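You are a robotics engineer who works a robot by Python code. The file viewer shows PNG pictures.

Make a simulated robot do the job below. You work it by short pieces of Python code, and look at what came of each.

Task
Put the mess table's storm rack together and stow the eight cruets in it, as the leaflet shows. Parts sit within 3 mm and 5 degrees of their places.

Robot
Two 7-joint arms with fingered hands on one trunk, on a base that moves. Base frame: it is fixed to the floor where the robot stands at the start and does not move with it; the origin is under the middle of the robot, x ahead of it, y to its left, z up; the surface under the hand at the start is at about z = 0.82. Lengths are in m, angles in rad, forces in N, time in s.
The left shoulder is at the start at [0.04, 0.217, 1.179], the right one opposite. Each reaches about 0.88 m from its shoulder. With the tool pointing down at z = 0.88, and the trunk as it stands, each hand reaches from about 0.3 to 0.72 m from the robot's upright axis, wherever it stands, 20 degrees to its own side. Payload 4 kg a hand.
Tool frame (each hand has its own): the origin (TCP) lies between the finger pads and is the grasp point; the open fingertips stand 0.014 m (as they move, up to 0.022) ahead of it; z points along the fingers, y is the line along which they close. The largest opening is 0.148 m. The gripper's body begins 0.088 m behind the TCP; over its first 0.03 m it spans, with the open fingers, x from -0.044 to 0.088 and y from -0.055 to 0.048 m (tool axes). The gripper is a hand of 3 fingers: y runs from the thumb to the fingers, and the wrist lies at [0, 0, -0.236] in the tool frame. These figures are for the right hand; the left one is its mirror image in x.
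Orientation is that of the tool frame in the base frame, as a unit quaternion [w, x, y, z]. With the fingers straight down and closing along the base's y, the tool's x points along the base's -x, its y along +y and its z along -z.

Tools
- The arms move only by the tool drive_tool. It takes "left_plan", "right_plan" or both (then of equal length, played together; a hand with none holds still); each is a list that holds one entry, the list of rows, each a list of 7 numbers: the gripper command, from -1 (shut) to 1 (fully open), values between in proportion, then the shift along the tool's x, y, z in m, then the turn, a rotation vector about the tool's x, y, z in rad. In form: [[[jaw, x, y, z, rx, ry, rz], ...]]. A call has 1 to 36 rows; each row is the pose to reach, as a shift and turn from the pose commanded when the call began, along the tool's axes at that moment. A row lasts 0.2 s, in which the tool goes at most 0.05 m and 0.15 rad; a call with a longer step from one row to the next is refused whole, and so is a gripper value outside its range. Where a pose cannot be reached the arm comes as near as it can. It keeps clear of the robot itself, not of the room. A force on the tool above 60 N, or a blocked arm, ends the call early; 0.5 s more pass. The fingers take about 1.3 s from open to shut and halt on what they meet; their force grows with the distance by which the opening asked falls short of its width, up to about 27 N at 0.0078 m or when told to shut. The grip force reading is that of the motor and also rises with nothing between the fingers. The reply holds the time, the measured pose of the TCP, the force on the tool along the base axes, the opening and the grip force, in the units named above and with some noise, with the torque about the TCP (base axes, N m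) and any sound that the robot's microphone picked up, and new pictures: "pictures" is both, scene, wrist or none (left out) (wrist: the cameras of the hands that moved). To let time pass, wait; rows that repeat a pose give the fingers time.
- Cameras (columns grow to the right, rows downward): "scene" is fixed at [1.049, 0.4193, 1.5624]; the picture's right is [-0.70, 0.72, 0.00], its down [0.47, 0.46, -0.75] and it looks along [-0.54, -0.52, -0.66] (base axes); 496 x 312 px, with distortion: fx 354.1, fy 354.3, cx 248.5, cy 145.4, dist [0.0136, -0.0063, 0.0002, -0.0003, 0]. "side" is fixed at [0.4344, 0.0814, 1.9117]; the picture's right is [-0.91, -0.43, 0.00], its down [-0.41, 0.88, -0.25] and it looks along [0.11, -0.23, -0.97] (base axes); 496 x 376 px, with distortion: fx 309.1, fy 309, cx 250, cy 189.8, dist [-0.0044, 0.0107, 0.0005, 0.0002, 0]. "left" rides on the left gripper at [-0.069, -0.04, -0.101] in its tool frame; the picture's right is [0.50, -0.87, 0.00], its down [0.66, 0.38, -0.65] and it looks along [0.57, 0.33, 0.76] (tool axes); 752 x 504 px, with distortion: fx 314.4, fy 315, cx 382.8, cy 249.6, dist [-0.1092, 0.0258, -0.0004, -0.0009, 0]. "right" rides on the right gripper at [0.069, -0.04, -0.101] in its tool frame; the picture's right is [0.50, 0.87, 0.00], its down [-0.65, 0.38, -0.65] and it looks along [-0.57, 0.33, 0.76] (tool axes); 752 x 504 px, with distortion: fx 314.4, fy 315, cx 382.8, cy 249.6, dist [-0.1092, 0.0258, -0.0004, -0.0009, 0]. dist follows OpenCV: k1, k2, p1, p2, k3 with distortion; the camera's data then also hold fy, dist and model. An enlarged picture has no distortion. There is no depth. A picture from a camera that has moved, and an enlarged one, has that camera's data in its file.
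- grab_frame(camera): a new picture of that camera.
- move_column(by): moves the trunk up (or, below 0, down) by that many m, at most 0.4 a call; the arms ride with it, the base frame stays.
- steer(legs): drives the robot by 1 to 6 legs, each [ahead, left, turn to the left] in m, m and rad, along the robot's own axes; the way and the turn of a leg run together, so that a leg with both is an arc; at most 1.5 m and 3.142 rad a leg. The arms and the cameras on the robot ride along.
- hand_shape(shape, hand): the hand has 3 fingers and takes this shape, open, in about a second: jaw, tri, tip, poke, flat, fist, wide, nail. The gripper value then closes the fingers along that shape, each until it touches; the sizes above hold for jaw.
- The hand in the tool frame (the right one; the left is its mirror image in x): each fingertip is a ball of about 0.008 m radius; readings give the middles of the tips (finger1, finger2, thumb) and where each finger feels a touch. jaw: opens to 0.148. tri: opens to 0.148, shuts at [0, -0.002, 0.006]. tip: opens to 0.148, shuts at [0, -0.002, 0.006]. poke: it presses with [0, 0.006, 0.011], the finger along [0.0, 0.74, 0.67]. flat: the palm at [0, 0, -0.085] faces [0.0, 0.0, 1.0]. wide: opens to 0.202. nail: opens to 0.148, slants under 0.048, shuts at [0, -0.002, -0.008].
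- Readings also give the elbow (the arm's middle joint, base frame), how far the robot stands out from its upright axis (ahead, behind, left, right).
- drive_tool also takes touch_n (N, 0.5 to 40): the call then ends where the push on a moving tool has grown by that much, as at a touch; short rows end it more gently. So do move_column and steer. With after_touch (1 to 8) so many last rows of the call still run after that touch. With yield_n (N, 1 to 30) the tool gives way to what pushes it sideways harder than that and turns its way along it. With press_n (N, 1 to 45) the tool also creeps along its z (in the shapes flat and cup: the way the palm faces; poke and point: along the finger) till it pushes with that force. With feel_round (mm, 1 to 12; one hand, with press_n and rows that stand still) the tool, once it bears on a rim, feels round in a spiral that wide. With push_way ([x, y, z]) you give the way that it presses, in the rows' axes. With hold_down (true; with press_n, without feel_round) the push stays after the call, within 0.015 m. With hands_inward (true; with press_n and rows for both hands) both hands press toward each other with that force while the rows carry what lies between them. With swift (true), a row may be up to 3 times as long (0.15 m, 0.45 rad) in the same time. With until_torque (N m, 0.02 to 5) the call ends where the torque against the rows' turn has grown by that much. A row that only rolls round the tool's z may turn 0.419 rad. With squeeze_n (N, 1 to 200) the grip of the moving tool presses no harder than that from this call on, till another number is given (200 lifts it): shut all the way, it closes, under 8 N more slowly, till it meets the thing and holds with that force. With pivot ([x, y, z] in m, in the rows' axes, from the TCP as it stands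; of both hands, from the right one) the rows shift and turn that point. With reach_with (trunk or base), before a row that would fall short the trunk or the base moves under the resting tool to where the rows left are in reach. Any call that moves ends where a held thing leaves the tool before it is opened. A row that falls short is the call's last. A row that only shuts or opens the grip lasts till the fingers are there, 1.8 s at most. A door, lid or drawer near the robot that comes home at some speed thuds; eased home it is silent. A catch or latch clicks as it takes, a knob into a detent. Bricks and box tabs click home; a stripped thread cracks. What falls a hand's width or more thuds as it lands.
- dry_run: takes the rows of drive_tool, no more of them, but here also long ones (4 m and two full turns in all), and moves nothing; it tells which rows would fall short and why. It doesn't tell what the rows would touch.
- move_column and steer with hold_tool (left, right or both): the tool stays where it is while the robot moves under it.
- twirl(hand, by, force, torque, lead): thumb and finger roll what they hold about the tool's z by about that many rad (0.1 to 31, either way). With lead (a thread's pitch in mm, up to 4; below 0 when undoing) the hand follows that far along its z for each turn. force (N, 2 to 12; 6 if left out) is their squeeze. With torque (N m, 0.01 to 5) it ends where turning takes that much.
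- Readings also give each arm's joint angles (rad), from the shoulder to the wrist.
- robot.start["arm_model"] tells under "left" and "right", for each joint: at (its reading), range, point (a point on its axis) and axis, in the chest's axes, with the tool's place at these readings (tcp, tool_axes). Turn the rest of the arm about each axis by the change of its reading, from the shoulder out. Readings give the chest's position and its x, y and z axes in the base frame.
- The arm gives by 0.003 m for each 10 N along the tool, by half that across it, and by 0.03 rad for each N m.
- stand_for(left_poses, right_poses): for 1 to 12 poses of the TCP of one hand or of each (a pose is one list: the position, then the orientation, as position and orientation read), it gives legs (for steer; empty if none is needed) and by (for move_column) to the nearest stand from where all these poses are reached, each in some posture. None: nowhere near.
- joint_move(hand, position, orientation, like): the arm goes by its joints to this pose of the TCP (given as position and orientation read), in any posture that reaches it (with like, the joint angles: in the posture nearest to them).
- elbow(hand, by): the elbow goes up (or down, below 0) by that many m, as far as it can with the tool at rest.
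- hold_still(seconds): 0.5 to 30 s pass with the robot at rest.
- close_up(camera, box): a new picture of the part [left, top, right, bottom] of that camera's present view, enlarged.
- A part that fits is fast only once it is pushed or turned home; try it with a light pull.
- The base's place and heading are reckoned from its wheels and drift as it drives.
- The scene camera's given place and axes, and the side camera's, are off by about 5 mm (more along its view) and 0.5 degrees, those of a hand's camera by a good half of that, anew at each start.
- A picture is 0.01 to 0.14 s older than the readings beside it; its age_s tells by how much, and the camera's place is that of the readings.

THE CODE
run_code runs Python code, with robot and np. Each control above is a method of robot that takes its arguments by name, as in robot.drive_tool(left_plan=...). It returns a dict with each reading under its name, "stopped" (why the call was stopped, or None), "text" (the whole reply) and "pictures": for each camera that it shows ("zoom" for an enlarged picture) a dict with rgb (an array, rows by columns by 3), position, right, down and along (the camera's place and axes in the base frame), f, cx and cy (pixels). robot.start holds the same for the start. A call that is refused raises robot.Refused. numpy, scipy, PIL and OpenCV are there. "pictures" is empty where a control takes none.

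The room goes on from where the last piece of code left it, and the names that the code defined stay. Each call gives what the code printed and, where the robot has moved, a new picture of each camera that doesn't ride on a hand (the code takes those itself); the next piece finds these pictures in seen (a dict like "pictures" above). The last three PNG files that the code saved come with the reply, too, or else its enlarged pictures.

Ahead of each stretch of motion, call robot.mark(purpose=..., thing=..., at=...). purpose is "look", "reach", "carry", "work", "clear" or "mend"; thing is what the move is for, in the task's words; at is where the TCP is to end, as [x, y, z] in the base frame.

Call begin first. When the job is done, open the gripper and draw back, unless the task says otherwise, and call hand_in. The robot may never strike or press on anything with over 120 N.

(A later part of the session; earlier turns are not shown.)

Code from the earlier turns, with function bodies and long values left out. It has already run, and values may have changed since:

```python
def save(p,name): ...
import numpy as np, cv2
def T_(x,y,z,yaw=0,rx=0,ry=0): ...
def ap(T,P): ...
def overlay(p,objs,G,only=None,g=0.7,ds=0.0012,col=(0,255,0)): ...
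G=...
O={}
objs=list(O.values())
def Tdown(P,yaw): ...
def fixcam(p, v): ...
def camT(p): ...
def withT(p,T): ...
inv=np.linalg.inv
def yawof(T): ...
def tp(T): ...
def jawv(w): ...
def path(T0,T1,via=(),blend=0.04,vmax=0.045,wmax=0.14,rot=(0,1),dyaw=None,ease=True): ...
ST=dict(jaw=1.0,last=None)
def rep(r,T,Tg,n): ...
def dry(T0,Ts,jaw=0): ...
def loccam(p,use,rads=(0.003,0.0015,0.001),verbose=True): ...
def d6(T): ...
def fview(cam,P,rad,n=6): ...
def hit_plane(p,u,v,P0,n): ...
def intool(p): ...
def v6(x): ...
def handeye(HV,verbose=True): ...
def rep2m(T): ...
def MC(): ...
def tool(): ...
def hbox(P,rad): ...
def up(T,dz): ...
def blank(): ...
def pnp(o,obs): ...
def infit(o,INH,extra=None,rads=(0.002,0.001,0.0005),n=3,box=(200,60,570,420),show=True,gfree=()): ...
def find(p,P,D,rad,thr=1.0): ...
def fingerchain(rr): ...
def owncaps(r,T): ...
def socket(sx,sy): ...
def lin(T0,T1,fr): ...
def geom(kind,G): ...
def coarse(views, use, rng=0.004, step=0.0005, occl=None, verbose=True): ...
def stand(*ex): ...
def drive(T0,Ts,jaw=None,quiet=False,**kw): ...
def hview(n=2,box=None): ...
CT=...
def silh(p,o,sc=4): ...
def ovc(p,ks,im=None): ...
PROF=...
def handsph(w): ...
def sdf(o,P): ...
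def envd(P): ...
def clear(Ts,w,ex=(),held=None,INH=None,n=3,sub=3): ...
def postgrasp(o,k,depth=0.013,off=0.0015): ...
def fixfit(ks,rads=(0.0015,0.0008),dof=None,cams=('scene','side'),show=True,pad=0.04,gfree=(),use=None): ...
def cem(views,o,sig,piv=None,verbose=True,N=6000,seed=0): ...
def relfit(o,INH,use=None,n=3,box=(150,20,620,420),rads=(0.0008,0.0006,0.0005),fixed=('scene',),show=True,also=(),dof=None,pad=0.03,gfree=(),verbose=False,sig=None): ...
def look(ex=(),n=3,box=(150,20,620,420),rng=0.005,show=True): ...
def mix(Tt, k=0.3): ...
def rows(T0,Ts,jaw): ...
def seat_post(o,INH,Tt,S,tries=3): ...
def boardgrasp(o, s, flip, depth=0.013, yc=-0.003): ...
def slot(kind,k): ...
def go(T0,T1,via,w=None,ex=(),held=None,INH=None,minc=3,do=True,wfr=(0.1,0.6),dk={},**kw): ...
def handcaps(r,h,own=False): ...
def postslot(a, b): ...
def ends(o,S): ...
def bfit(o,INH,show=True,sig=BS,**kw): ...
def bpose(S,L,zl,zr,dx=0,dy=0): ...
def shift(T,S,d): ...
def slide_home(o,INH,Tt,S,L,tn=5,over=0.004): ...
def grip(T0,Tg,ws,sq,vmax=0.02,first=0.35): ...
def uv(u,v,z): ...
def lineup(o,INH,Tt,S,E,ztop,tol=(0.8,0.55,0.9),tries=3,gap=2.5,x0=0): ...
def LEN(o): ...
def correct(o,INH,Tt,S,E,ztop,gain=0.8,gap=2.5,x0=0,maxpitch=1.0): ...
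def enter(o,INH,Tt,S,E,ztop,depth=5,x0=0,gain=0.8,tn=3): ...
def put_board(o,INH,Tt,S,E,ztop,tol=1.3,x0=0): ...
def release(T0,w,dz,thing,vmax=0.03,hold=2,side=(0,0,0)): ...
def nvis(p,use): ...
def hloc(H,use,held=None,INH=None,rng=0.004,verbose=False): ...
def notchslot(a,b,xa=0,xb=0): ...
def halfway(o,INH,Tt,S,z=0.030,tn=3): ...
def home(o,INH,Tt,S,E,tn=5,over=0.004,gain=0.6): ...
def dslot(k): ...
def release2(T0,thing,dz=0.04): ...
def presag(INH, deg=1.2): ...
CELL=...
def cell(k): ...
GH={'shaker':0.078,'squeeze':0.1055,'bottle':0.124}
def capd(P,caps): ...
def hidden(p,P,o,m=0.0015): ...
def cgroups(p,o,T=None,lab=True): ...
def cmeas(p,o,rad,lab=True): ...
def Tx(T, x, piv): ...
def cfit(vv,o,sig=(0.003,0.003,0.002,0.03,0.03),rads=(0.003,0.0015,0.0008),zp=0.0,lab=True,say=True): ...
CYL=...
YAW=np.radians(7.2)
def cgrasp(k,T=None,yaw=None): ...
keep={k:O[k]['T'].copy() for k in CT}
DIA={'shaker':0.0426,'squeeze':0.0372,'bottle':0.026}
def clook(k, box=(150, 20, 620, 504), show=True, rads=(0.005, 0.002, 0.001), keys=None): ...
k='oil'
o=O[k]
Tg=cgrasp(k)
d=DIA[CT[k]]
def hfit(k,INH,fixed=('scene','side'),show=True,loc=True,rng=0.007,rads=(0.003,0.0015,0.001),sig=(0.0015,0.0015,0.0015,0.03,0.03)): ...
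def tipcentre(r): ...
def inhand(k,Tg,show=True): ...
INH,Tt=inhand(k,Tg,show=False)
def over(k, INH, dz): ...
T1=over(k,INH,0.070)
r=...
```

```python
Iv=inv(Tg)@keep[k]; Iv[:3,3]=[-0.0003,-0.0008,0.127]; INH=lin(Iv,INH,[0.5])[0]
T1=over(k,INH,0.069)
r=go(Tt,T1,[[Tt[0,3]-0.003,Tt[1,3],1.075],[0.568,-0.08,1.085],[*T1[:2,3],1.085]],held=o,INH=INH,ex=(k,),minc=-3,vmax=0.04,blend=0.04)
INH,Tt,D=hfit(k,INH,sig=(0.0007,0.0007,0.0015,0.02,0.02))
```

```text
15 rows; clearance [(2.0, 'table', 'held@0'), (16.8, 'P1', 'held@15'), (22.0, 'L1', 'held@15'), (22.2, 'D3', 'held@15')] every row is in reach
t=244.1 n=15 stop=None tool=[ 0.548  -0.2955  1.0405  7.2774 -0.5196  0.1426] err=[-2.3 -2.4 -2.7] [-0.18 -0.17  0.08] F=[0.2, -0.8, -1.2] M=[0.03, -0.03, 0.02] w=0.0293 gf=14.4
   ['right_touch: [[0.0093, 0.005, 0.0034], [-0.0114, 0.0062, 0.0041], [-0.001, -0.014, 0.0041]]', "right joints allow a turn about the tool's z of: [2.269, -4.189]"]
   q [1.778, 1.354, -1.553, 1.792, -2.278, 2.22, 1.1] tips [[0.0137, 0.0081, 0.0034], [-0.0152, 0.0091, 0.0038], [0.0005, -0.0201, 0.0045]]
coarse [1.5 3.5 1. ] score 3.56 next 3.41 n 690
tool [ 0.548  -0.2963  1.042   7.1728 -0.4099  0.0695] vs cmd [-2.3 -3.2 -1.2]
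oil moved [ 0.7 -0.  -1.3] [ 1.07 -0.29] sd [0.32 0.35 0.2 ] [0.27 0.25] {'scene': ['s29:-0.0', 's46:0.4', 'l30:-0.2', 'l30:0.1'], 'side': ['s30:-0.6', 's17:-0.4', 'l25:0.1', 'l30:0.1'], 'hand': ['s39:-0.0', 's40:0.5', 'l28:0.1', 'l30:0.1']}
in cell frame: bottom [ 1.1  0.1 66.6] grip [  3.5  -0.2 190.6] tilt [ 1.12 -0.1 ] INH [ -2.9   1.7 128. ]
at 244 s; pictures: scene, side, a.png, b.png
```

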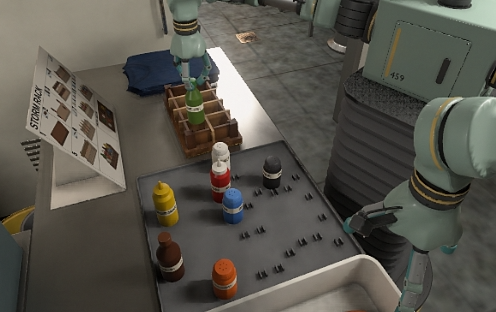

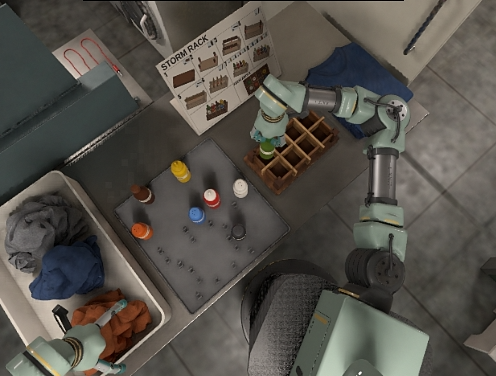

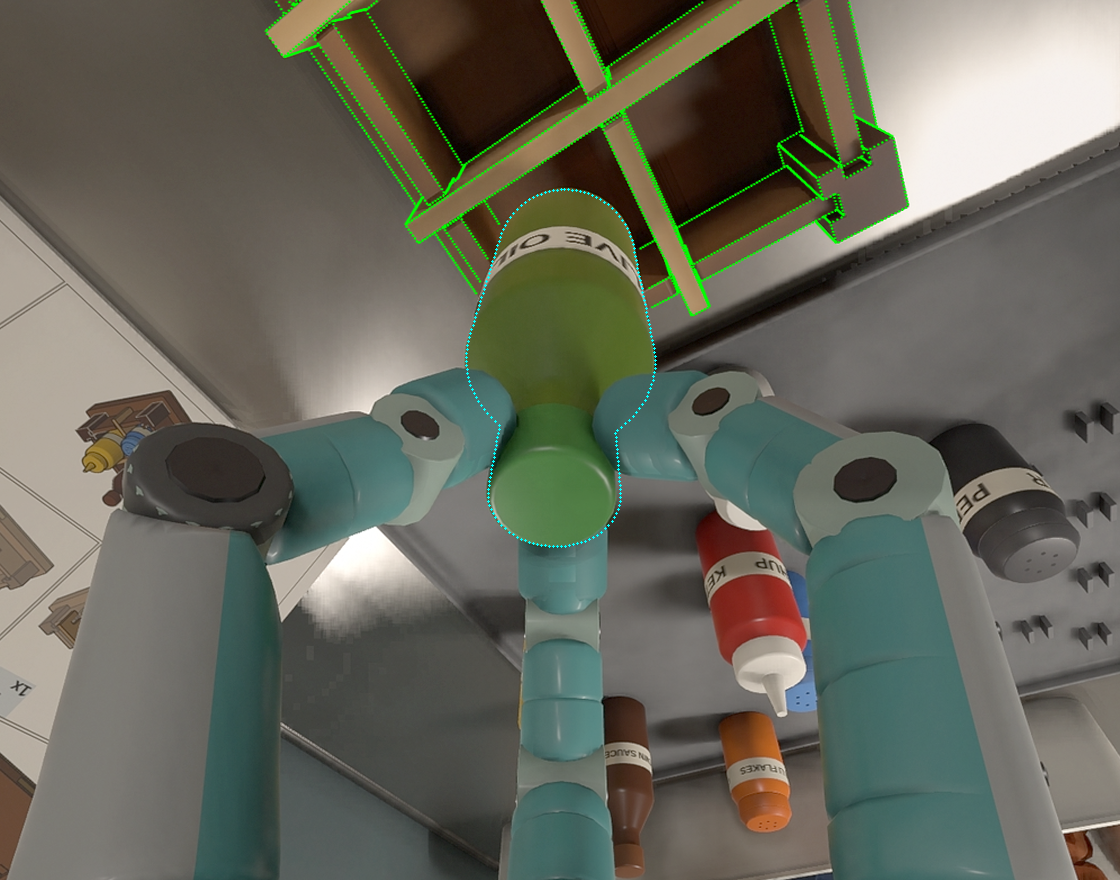

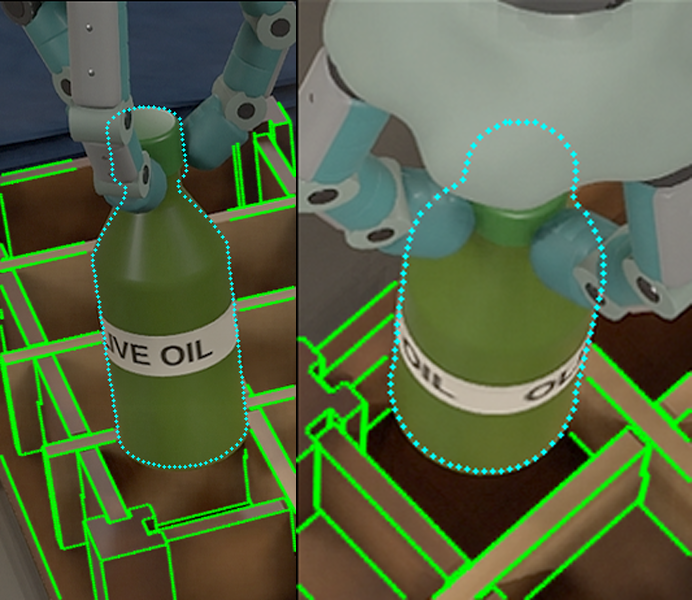

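```python
def lower(k,INH,Tt,D,z=0.006,gain=0.5,**kw):
    C=cell(k); T1=Tt.copy(); T1[:3,3]+=C[:3,:3]@np.r_[-D[:2,3]*gain,z-D[2,3]]
    Tm=T1.copy(); Tm[2,3]=Tt[2,3]-0.012
    Ts=path(Tt,T1,via=[Tm[:3,3]],vmax=0.02,blend=0.004); r=drive(Tt,Ts,quiet=True); print(len(Ts),'rows',r['stopped'],r['right_ft_force'],r['right_touch'])
    return hfit(k,INH,sig=(0.0005,0.0005,0.001,0.004,0.004),rads=(0.0015,0.001),**kw)
INH,Tt,D=lower(k,INH,Tt,D,gain=0.0)
```

```text
6 rows None [-0.2, 0.8, -2.1] [[0.0093, 0.0044, 0.0036], [-0.012, 0.0061, 0.004], [-0.0013, -0.0141, 0.0041]]
coarse [-0.5 -0.  -1.5] score 3.64 next 3.26 n 660
tool [ 0.5484 -0.296   0.9828  7.1383 -0.5258 -0.0166] vs cmd [0.4 0.3 1.5]
oil moved [ 0.2 -0.2 -0.3] [-0.04  0.19] sd [0.21 0.22 0.19] [0.16 0.15] {'scene': ['s32:-0.5', 's29:0.2', 'l27:-0.1', 'l30:0.0'], 'side': ['s22:-0.6', 's34:0.2', 'l27:0.3', 'l30:0.1'], 'hand': ['s39:-0.3', 's41:0.3', 'l28:0.0', 'l30:0.0']}
in cell frame: bottom [1.1 0.5 7.1] grip [  3.2   0.4 131.1] tilt [ 0.94 -0.06] INH [ -2.7   1.5 128.3]
at 245 s; pictures: scene, side, a.png, b.png
```

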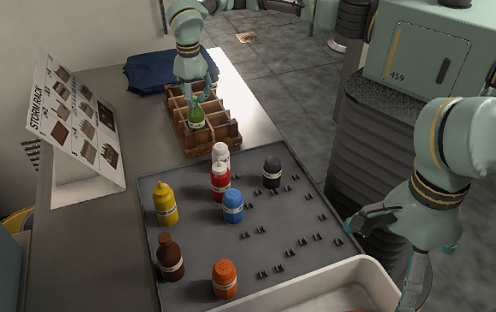

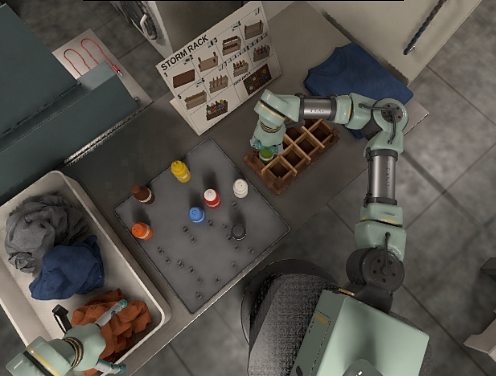

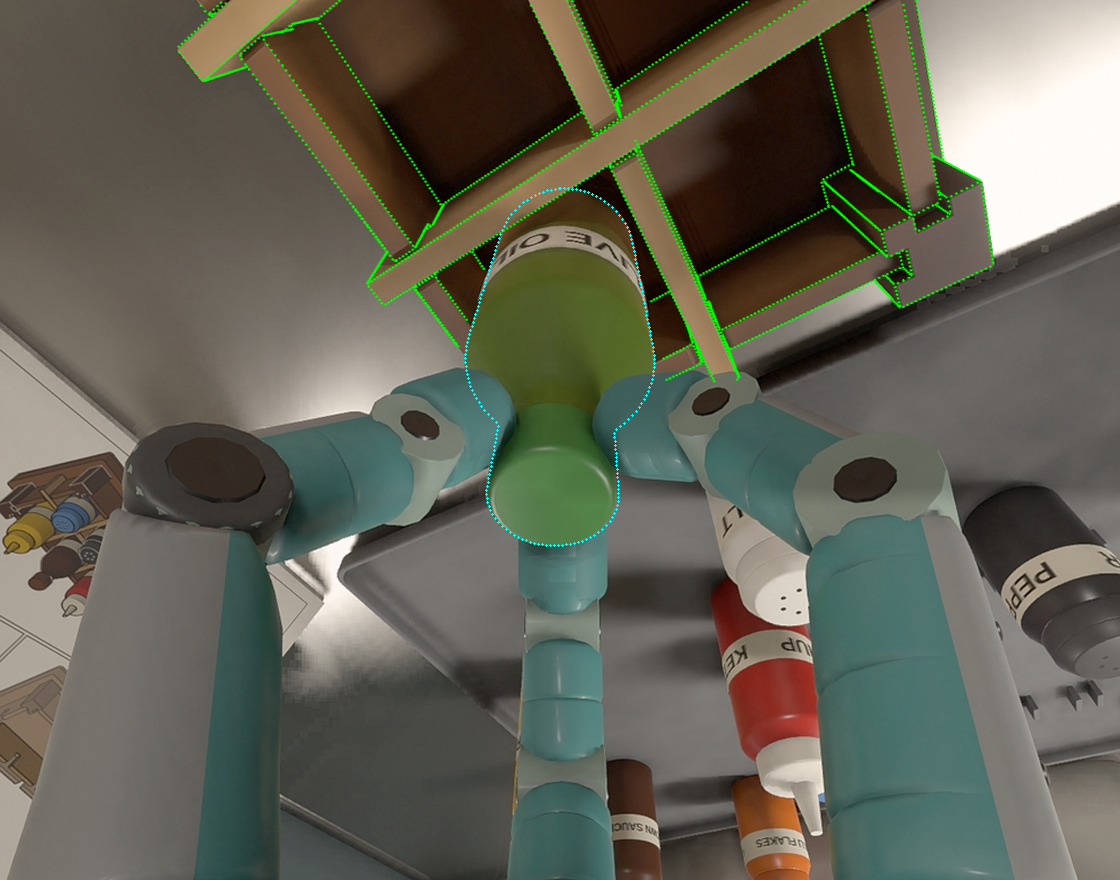

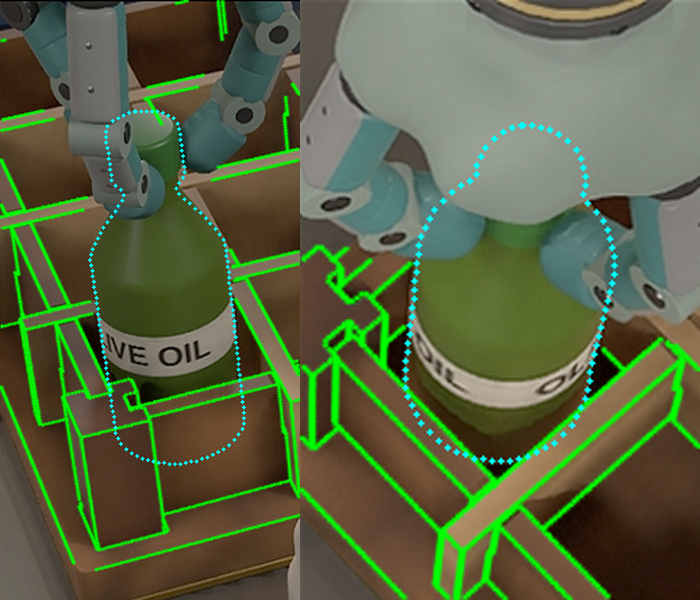

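```python
def cell(k): return O['base']['T']@T_(CELL[k][0]*G['p']+0.0003,CELL[k][1]*G['q'],0,0)
def setdown(k,INH,Tt,D,gain=0.9,tn=3):
    C=cell(k); z=D[2,3]; mk_=lambda f,zz: (lambda T:(T.__setitem__((slice(0,3),3),T[:3,3]+C[:3,:3]@np.r_[-D[:2,3]*gain*f,zz-z]),T)[1])(Tt.copy())
    r=drive(Tt,[mk_(1,z*0.55),mk_(1,0.001),mk_(1,-0.0015),mk_(1,-0.004)],touch_n=tn)
    return hfit(k,INH,sig=(0.0005,0.0005,0.001,0.004,0.004),rads=(0.0015,0.001),show=False)
def letgo(k,Tt,name,dz=0.04,extra=0.013):
    d=DIA[CT[k]]; T1=up(Tt,dz); robot.mark(purpose='clear',thing=name,at=T1[:3,3].tolist())
    Z=[0,0.0005,0.005,0.016,0.03,dz-0.003,dz]; W=[d+0.003,d+extra*0.8]+[d+extra]*5
    print('release clearance',clear([up(Tt,z) for z in Z],np.array(W),ex=(k,),n=2))
    drive(Tt,[up(Tt,z) for z in Z],[jawv(w) for w in W],quiet=True,squeeze_n=200)
    o=O[k]; D=inv(cell(k))@o['T']; o['T']=cell(k)@T_(D[0,3],D[1,3],0,0)
    H=hview(2,[100,0,660,440]); h,T=hloc(H,stand(k),rng=0.005); h['caps']=owncaps(ST['last'],T); h.pop('_lg',None)
    P=ap(o['T'],np.array([[0,0,0],[0,0,0.13]])); vv={c:fview(c,P,0.05) for c in ('scene','side')}; vv['hand']=h
    cfit(vv,o,sig=(0.002,0.002,0.0003,0.001,0.001),rads=(0.003,0.0015,0.001)); print('STANDS at',((inv(cell(k))@o['T'])[:3,3]*1000).round(1),'tool',tp(T))
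    save(ovc(h,[k],overlay(h,objs,G)),'a.png'); ims=[ovc(vv[c],[k],overlay(vv[c],objs,G)) for c in ('scene','side')]
    save(np.hstack([cv2.resize(i,None,fx=600/i.shape[0],fy=600/i.shape[0],interpolation=cv2.INTER_CUBIC) for i in ims]),'b.png'); return T
D=inv(cell(k))@o['T']
INH,Tt,D=setdown(k,INH,Tt,D)
if np.hypot(*D[:2,3])<0.0016 and D[2,3]<0.0015: Tt=letgo(k,Tt,'olive oil cruet')
else: blank()
```

```text
t=246.8 n=4 stop=stopped in row 4 (right hand): the force on the tool changed by as much as was asked; the commanded pose now lies on the row's line, as far along as the tool got tool=[ 0.5502 -0.2944  0.9762  7.1725 -0.5508  0.0839] err=[1.8 0.3 4.5] [-0.02  0.1   0.03] F=[0.6, 0.3, -0.4] M=[0.04, -0.01, 0.01] w=0.0294 gf=14.1
   ['right_touch: [[0.0102, 0.0048, 0.0032], [-0.0125, 0.0064, 0.0039], [-0.0009, -0.0149, 0.0039]]', "right joints allow a turn about the tool's z of: [1.745, -4.363]", "stopped in row 4 (right hand): the force on the tool changed by as much as was asked; the commanded pose now lies on the row's line, as far along as the tool got"]
   q [1.593, 1.37, -1.543, 1.822, -2.217, 1.981, 1.244] tips [[0.0137, 0.0081, 0.0034], [-0.0152, 0.0091, 0.0038], [0.0005, -0.0201, 0.0045]]
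coarse [ 0.5 -1.  -1.5] score 3.57 next 3.25 n 639
tool [ 0.5495 -0.2931  0.9776  7.1736 -0.5602 -0.0184] vs cmd [-0.7  1.3  1.4]
oil moved [-0.4 -0.5  0.1] [-0.2   0.29] sd [0.22 0.22 0.19] [0.17 0.17] {'scene': ['s23:-0.4', 's23:0.4', 'l25:-0.2', 'l30:-0.0'], 'side': ['s28:-0.5', 's11:0.6', 'l25:0.1', 'l30:0.0'], 'hand': ['s37:-0.5', 's43:0.4', 'l28:0.1', 'l30:0.0']}
in cell frame: bottom [-0.4 -0.1  1.9] grip [  0.9   0.2 125.9] tilt [0.62 0.12] INH [ -1.6   0.7 128.3]
at 247 s; pictures: scene, side, a.png
```

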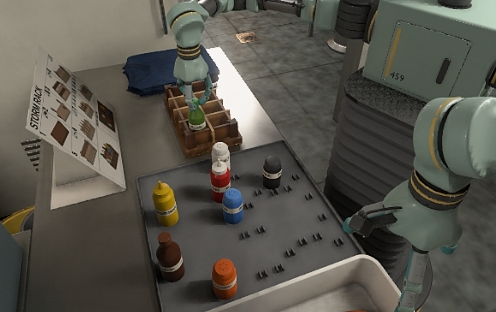

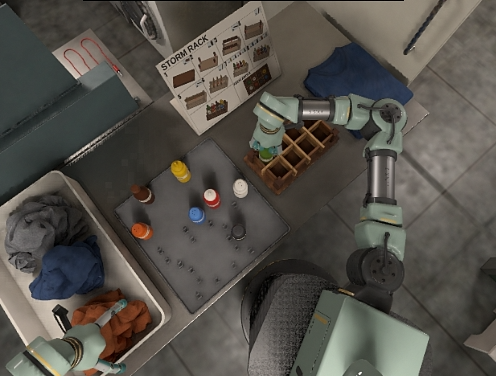

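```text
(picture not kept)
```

```python
Tt=letgo(k,Tt,'olive oil cruet')
```

```text
release clearance [(61.9, 'P1', 'f2tip@0'), (67.6, 'SP', 'f1tip@0')]
coarse [1.  0.5 0.5] score 3.66 next 3.39 n 677
oil moved [-0.4 -0.4  0.3] [-0.01 -0.  ] sd [0.11 0.12 0.25] [0.05 0.05] {'scene': ['s23:-0.4', 's17:0.4', 's9:0.0', 's9:0.1', 'l9:-0.6'], 'side': ['s21:-0.6', 's44:0.2', 's7:0.5', 'l25:0.0', 'l30:-0.1'], 'hand': ['s30:-0.4', 's39:0.3', 's11:0.0', 's8:-0.1', 'l26:-0.1', 'l28:-0.2']}
STANDS at [ 0.1 -0.4  0.3] tool [ 0.5484 -0.2934  1.0169  7.2001 -0.5193 -0.1132]
at 249 s; pictures: scene, side, a.png, b.png
```

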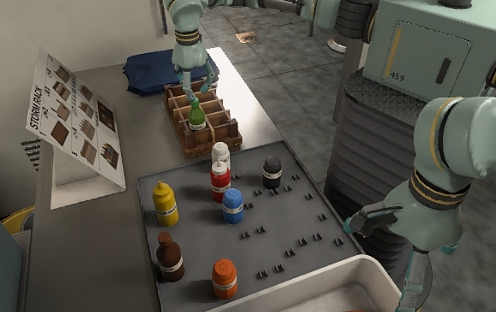

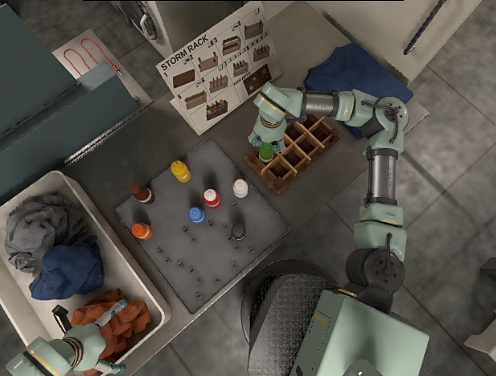

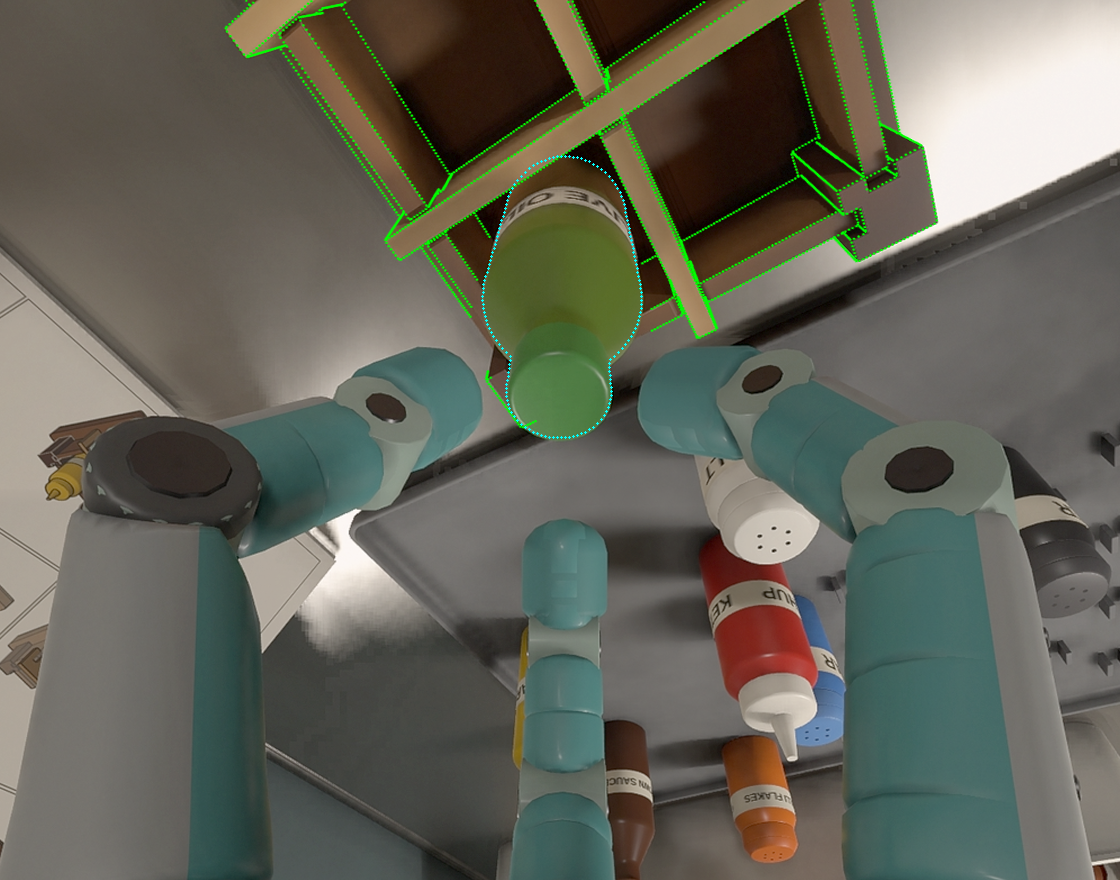

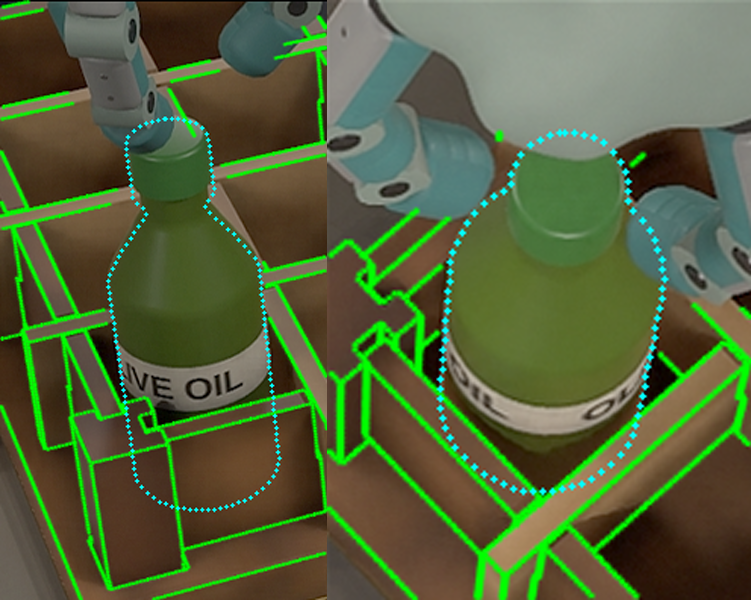

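```python
RB=0.025
for kk in CYL: CYL[kk][0]=(*CYL[kk][0][:2],RB)
for kk in PROF: PROF[kk]=[(z,{0.0247:RB}.get(r,r)) for z,r in PROF[kk]]
for kk in CT: O[kk]['prof']=np.array(PROF[CT[kk]]) if not isinstance(O[kk]['prof'],list) else PROF[CT[kk]]
def clook(k,box=(150,20,620,504),show=True,rads=(0.005,0.002,0.001),sxy=0.004,T0=None):
    H=hview(2,list(box)); o=O[k]; keep_=o['T'].copy()
    if T0 is None: T0=tool(); T0[2,3]+=0.0008
    h=withT(H,T0@MC()); h['caps']=owncaps(ST['last'],T0); h.pop('_lg',None)
    x=cfit({'hand':h},o,sig=(sxy,sxy,0.0007,0.003,0.003),rads=rads,zp=0.1)
    if show: save(ovc(h,[k]),'a.png')
    o['T']=keep_; Tt=T0.copy(); Tt[:3,3]-=x[:3]; print('tool',tp(Tt),'vs cmd',((Tt-ST['cmd'])[:3,3]*1000).round(1),'vs read',((Tt-T0)[:3,3]*1000).round(1))
    return Tt
NAME={'oil':'olive oil cruet','ketch':'ketchup cruet','must':'mustard cruet','brown':'brown sauce cruet','salt':'salt cruet','pepper':'pepper cruet','sugar':'sugar cruet','chilli':'chilli flakes cruet'}
k='ketch'; o=O[k]; Tg=cgrasp(k); T1=up(Tg,0.028)
robot.mark(purpose='reach',thing=NAME[k],at=Tg[:3,3].tolist())
r=go(Tt,T1,[[Tt[0,3]+0.02,Tt[1,3]+0.045,1.025],[Tg[0,3]-0.002,Tg[1,3]-0.004,1.012]],w=DIA[CT[k]]+0.020,rot=(0.05,0.8),blend=0.035)
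print(r['right_elbow'])
Tt=clook(k)
```

```text
9 rows; clearance [(17.3, 'ketch', 'f1tip@9'), (21.6, 'oil', 'thtip@1'), (43.2, 'sugar', 'f2tip@9'), (69.7, 'salt', 'thtip@9')] every row is in reach
t=251.9 n=9 stop=None tool=[ 0.6534 -0.0748  0.9651  7.2366 -0.057   0.3277] err=[ 0.2 -0.3  0.5] [-0.06  0.33  0.04] F=[0.3, 1.0, 0.7] M=[0.02, 0.01, -0.01] w=0.0573 gf=0.0
   ["right joints allow a turn about the tool's z of: [1.745, -4.887]"]
   q [1.489, 0.801, -1.428, 1.717, -2.302, 2.044, 1.667] tips [[0.0312, 0.0181, 0.0061], [-0.0306, 0.0176, 0.0062], [-0.0002, -0.0373, 0.0064]]
[0.4569, -0.2728, 1.1815]
ketch moved [0.7 0.1 0.4] [-0.01  0.02] sd [0.21 0.18 0.62] [0.14 0.15] {'hand': ['s51:-0.1', 's55:0.1', 's9:-0.4', 's9:0.4', 'l29:-0.0', 'l30:-0.1']}
tool [ 0.6526 -0.0749  0.9655  7.2366 -0.057   0.3277] vs cmd [-0.5 -0.4  0.9] vs read [-0.7 -0.1 -0.4]
at 252 s; pictures: scene, side, a.png
```

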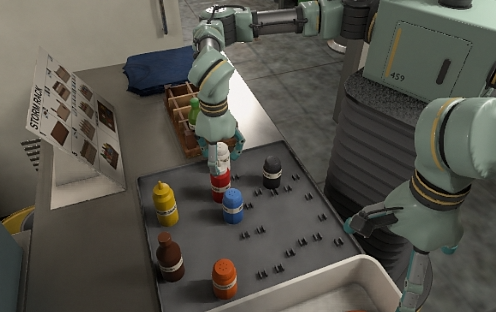

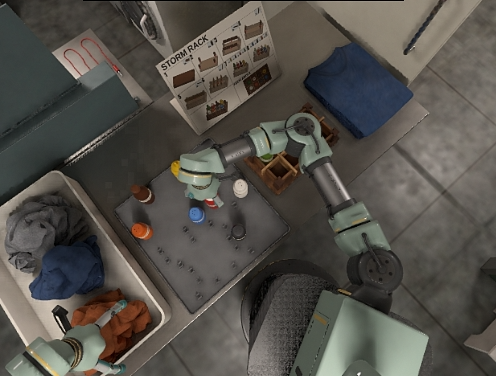

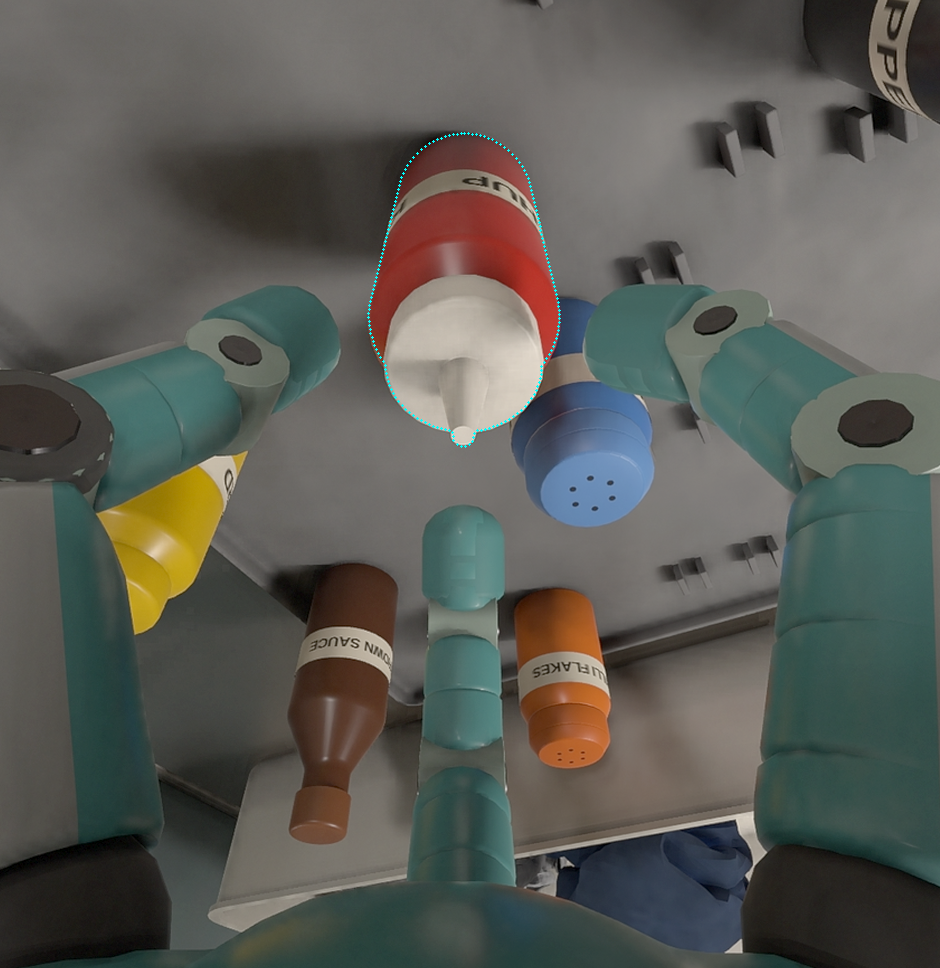

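```python
def pick(k,Tt,Tg,sq=14,km=0.3):
    d=DIA[CT[k]]; o=O[k]; r=grip(mix(Tt,km),Tg,[d+0.008,d+0.001,d-0.008],sq)
    I0=inv(Tg)@o['T']; I,T=inhand(k,Tg); I0[:2,3]=tipcentre(r); I0[2,3]=I[2,3]
    return lin(I0,I,[0.8])[0],T,r
INH,Tt,r=pick(k,Tt,Tg)
print(r['right_touch'])
```

```text
t=255.4 n=7 stop=None tool=[ 0.6545 -0.0745  0.9352  7.3384  0.1436  0.2823] err=[ 1.3 -0.  -1.4] [0.14 0.28 0.14] F=[0.3, 1.7, 2.1] M=[0.05, 0.0, 0.04] w=0.0398 gf=13.5
   ['right_mean force: [-0.01, 0.91, 0.76]', 'right_touch: [[0.0178, 0.0111, 0.0082], [-0.0168, 0.0113, 0.0087], [0.0005, -0.0187, 0.0046]]', "right joints allow a turn about the tool's z of: [1.571, -4.887]"]
   q [1.424, 0.801, -1.426, 1.71, -2.321, 1.984, 1.688] tips [[0.0216, 0.0117, 0.0047], [-0.0209, 0.0113, 0.0042], [0.0002, -0.0255, 0.0037]]
ketch moved [-0.1  0.4  0.7] [ 0.42 -0.23] sd [0.36 0.32 0.82] [0.29 0.34] {'hand': ['s44:0.0', 's49:-0.0', 'l30:-0.0', 'l30:-0.0']}
tips centre [ 0.5 -0.9] INH [  0.    0.3 108.3] tool [ 0.6541 -0.0745  0.9363  7.2969  0.1006  0.1976]
[[0.0178, 0.0111, 0.0082], [-0.0168, 0.0113, 0.0087], [0.0005, -0.0187, 0.0046]]
at 255 s; pictures: scene, side, a.png
```

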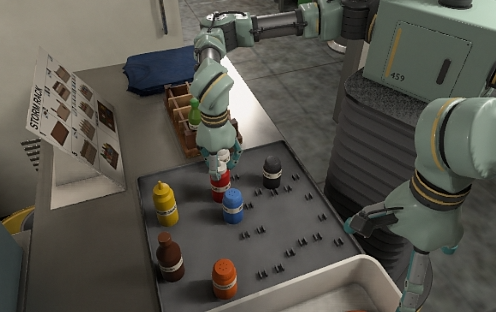

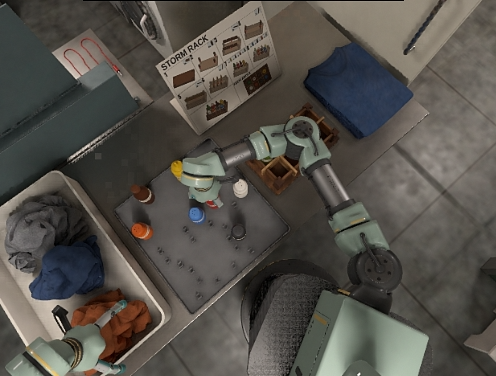

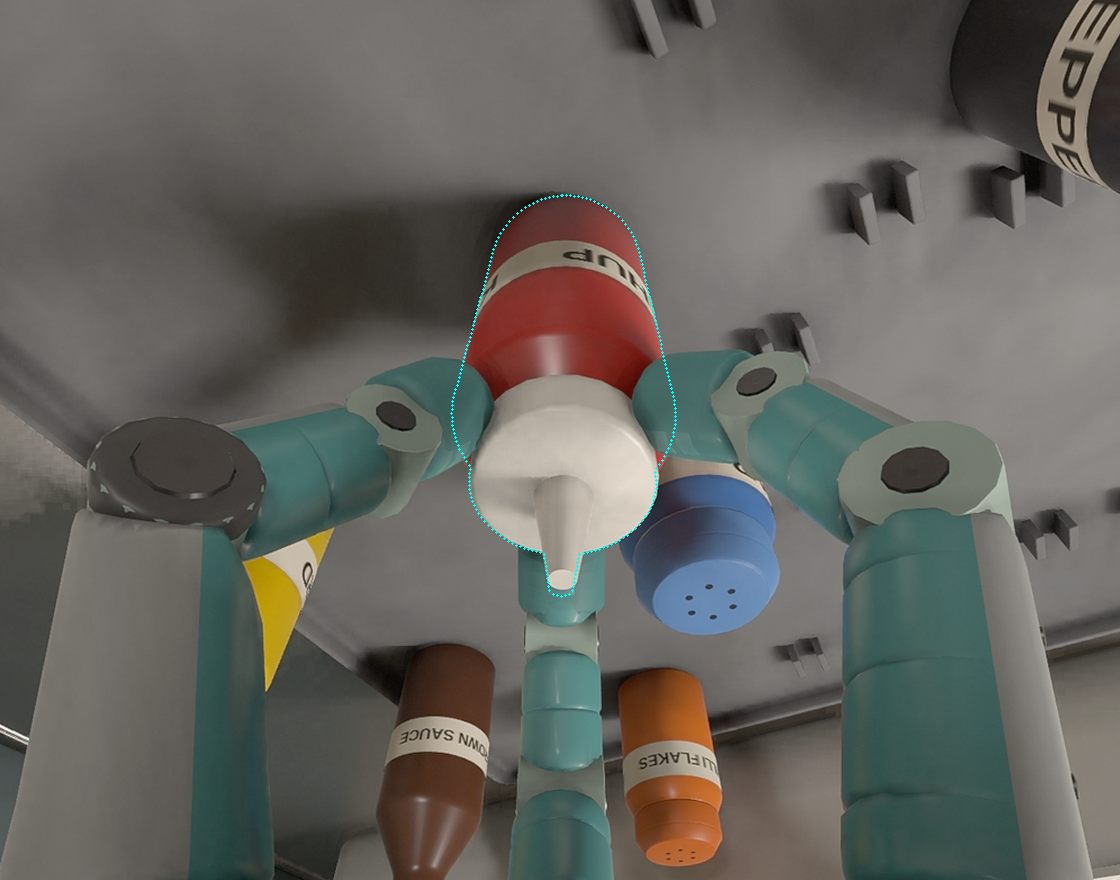

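```python
robot.mark(purpose='carry',thing=NAME[k],at=over(k,INH,0)[:3,3].tolist())
r=drive(Tt,[up(Tt,0.003),up(Tt,0.010)]); T2=up(Tt,0.010)
o['T']=T2@INH; I0=INH.copy()
H=hview(2,[100,0,660,440]); Tt=lin(tool(),T2,[0.3])[0]; h=withT(H,Tt@MC()); h['caps']=owncaps(ST['last'],Tt); h.pop('_lg',None); o['T']=Tt@INH
cfit({'hand':h},o,sig=(0.0005,0.0005,0.0015,0.02,0.02),zp=GH[CT[k]]); INH=inv(Tt)@o['T']; print((INH[:3,3]*1000).round(1)); save(ovc(h,[k]),'a.png')
```

```text
t=256.5 n=2 stop=None tool=[ 0.6548 -0.0733  0.944   7.467   0.0489  0.2335] err=[ 0.8  1.2 -2.3] [-0.05  0.04  0.17] F=[0.2, 0.4, -3.0] M=[0.0, 0.03, 0.01] w=0.0394 gf=14.3
   ['right_touch: [[0.0162, 0.0095, 0.0057], [-0.0161, 0.0095, 0.006], [0.0016, -0.0192, 0.0044]]', "right joints allow a turn about the tool's z of: [1.571, -4.887]"]
   q [1.445, 0.801, -1.428, 1.717, -2.316, 2.004, 1.684] tips [[0.0213, 0.0122, 0.0049], [-0.0209, 0.0113, 0.0042], [0.0002, -0.0255, 0.0037]]
ketch moved [-0.   0.   0.1] [-0.45 -0.07] sd [0.35 0.32 0.8 ] [0.29 0.34] {'hand': ['s48:0.0', 's53:-0.0', 'l30:0.0', 'l30:-0.0']}
[  0.1  -0.8 108.2]
at 257 s; pictures: scene, side, a.png
```

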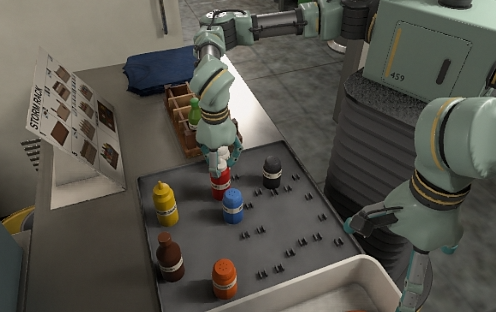

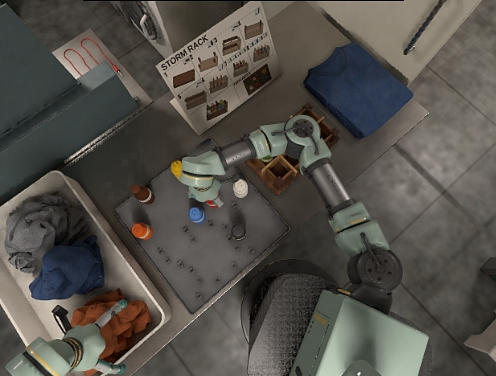

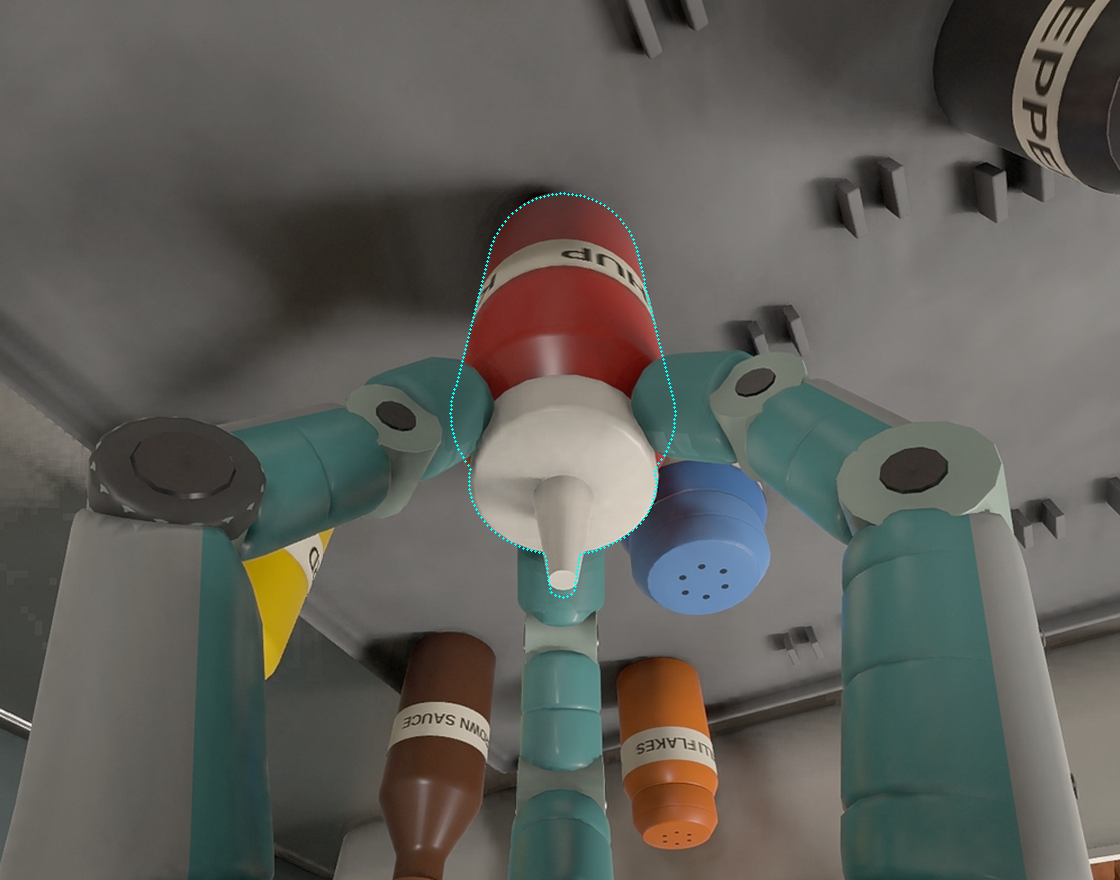

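```python
T1=over(k,INH,0.060)
r=go(Tt,T1,[[Tt[0,3]-0.003,Tt[1,3]-0.005,1.06],[0.575,-0.25,1.118],[*T1[:2,3],1.118]],held=o,INH=INH,ex=(k,),minc=3,vmax=0.04,blend=0.035)
INH,Tt,D=hfit(k,INH,sig=(0.0007,0.0007,0.0015,0.02,0.02))
```

```text
15 rows; clearance [(9.4, 'table', 'held@0'), (13.4, 'D3', 'held@15'), (13.7, 'L1', 'held@15'), (13.7, 'SP', 'held@15')] every row is in reach
t=260.8 n=15 stop=None tool=[ 0.5252 -0.3588  1.0167  7.2827 -0.0658  0.281 ] err=[ 0.1 -2.8  1.1] [-0.19  0.02  0.08] F=[-0.3, -0.2, -1.4] M=[-0.01, 0.03, -0.02] w=0.0395 gf=14.0
   ['right_touch: [[0.0172, 0.0106, 0.0059], [-0.0158, 0.01, 0.0057], [0.0002, -0.0194, 0.0046]]', "right joints allow a turn about the tool's z of: [2.094, -4.014]"]
   q [1.873, 1.464, -1.723, 1.703, -2.251, 2.122, 0.953] tips [[0.0215, 0.0135, 0.0048], [-0.0199, 0.0115, 0.0041], [-0.0008, -0.0239, 0.004]]
coarse [ 1.   2.5 -1.5] score 3.56 next 3.37 n 823
tool [ 0.524  -0.3587  1.0176  7.1642  0.0783  0.251 ] vs cmd [-1.1 -2.7  2. ]
ketch moved [ 0.1  0.6 -1. ] [-0.5   0.06] sd [0.18 0.24 0.19] [0.24 0.18] {'scene': ['s43:0.1', 's27:0.1', 'l16:-0.2', 'l30:0.0'], 'side': ['s16:-0.2', 's15:-0.1', 's9:-0.2', 'l30:0.1', 'l25:0.1'], 'hand': ['s53:0.0', 's47:0.2', 'l29:0.1', 'l30:-0.0']}
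in cell frame: bottom [ 3.3  0.2 61. ] grip [  2.3  -0.1 166.5] tilt [-0.52 -0.17] INH [  0.1  -1.1 109.2]
at 261 s; pictures: scene, side, a.png, b.png
```

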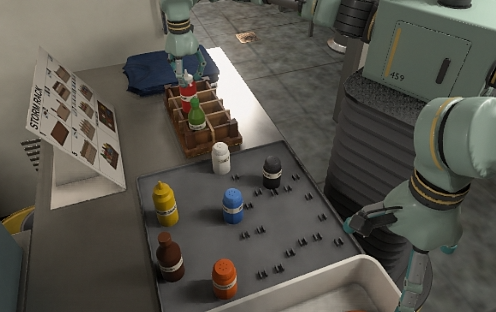

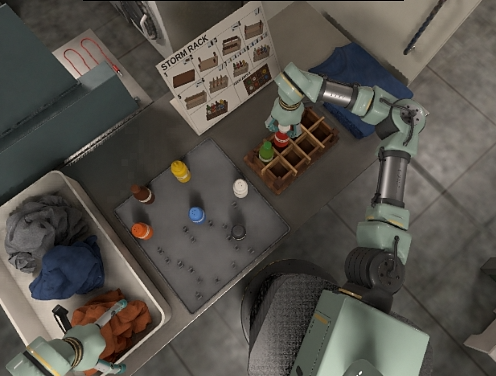

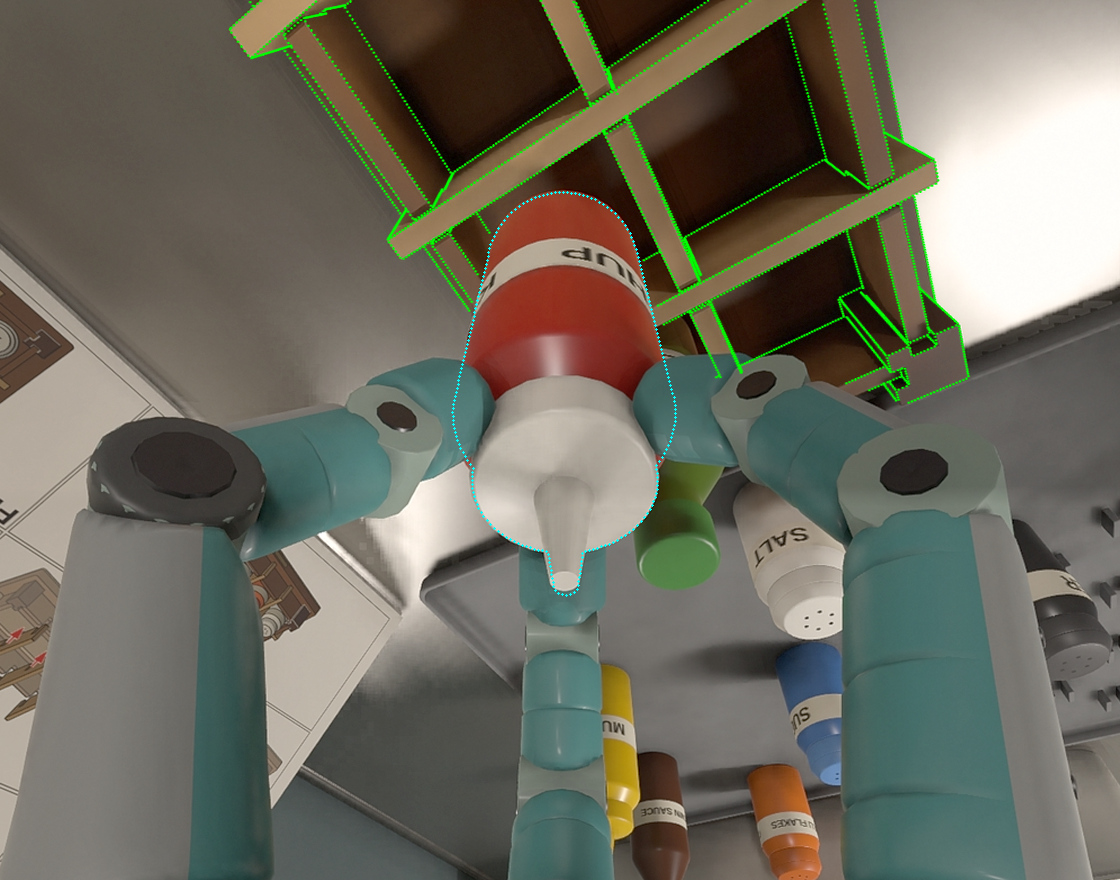

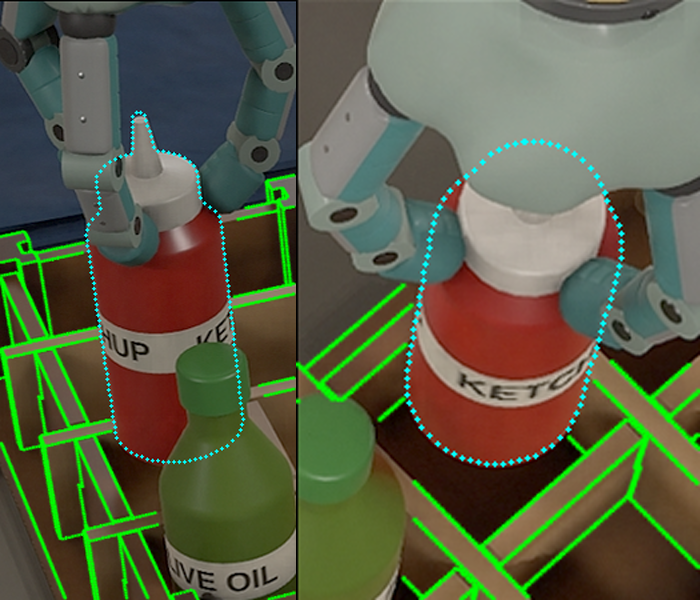

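```python
def place(k,INH,Tt,D,gain=0.85,dz=0.04):
    INH,Tt,D=lower(k,INH,Tt,D,gain=gain,show=False)
    if np.hypot(*D[:2,3])>0.0035 or not 0.003<D[2,3]<0.012: blank(); return INH,Tt,D,False
    INH,Tt,D=setdown(k,INH,Tt,D)
    if np.hypot(*D[:2,3])<0.0017 and D[2,3]<0.0025 and ST['last']['stopped']: return INH,letgo(k,Tt,NAME[k],dz=dz),D,True
    blank(); return INH,Tt,D,False
INH,Tt,D,ok=place(k,INH,Tt,D,dz=0.055); print(ok)
```

```text
5 rows None [0.3, -0.5, -2.8] [[0.0169, 0.0096, 0.0062], [-0.0162, 0.0097, 0.0062], [0.0011, -0.0195, 0.0043]]
coarse [ 1.  -1.5 -0. ] score 3.51 next 3.01 n 702
tool [ 0.5239 -0.3546  0.9625  7.174   0.0881  0.2699] vs cmd [-1.   1.4 -0. ]
ketch moved [-0.1 -0.   0.2] [ 0.01 -0.06] sd [0.17 0.18 0.25] [0.16 0.15] {'scene': ['s37:0.1', 'l7:-0.3', 'l11:-0.2'], 'side': ['s37:-0.3', 's18:0.1', 'l28:0.1', 'l28:0.0'], 'hand': ['s47:-0.1', 's55:0.2', 'l28:0.0', 'l30:0.0']}
in cell frame: bottom [-0.4 -1.5  6.2] grip [ -1.3  -1.8 111.7] tilt [-0.49 -0.2 ] INH [  0.1  -1.1 109. ]
t=263.4 n=4 stop=stopped in row 3 (right hand): the force on the tool changed by as much as was asked; the commanded pose now lies on the row's line, as far along as the tool got tool=[ 0.5264 -0.3549  0.9566  7.3372  0.0824  0.4856] err=[1.4 0.6 4.2] [-0.    0.22  0.16] F=[-0.1, 0.2, -1.4] M=[0.01, -0.01, 0.02] w=0.0397 gf=13.9
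   ['right_touch: [[0.0173, 0.0111, 0.0069], [-0.016, 0.0114, 0.0059], [0.0008, -0.0191, 0.0033]]', "right joints allow a turn about the tool's z of: [1.92, -4.014]", "stopped in row 3 (right hand): the force on the tool changed by as much as was asked; the commanded pose now lies on the row's line, as far along as the tool got"]
   q [1.719, 1.47, -1.74, 1.723, -2.159, 1.876, 1.094] tips [[0.0208, 0.0118, 0.0056], [-0.0197, 0.012, 0.0036], [-0.0008, -0.0239, 0.004]]
coarse [-0.  -0.  -1.5] score 3.41 next 3.05 n 670
tool [ 0.526  -0.355   0.9585  7.1989  0.1586  0.401 ] vs cmd [-0.4 -0.1  1.9]
ketch moved [-0.1 -0.   0.1] [ 0.04 -0.03] sd [0.16 0.18 0.25] [0.16 0.14] {'scene': ['s27:0.1', 'l8:-0.2', 'l11:-0.2'], 'side': ['s33:-0.2', 's20:0.0', 's6:0.1', 'l26:0.2', 'l28:0.0'], 'hand': ['s47:-0.1', 's49:0.1', 'l28:0.0', 'l30:0.0']}
in cell frame: bottom [-1.   0.3  2.2] grip [ -1.8   0.2 107.7] tilt [-0.43 -0.06] INH [  0.2  -1.1 108.9]
release clearance [(10.0, 'oil', 'f2mid@1'), (48.2, 'D3', 'f2tip@0')]
coarse [-1.   1.5 -0.5] score 3.60 next 3.24 n 833
ketch moved [0.5 1.  0.4] [0.   0.01] sd [0.1  0.12 0.26] [0.06 0.05] {'scene': ['s33:0.1', 's9:0.0'], 'side': ['s48:-0.1', 's42:0.1', 's5:-0.4', 'l21:-0.3', 'l22:-0.5'], 'hand': ['s49:-0.2', 's49:0.2', 's9:-0.3', 's9:0.6', 'l28:-0.1', 'l30:-0.2']}
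STANDS at [-2.1  0.3  0.4] tool [ 0.5265 -0.3565  1.0142  7.1753  0.1153  0.2726]
True
at 266 s; pictures: scene, side, a.png, b.png
```

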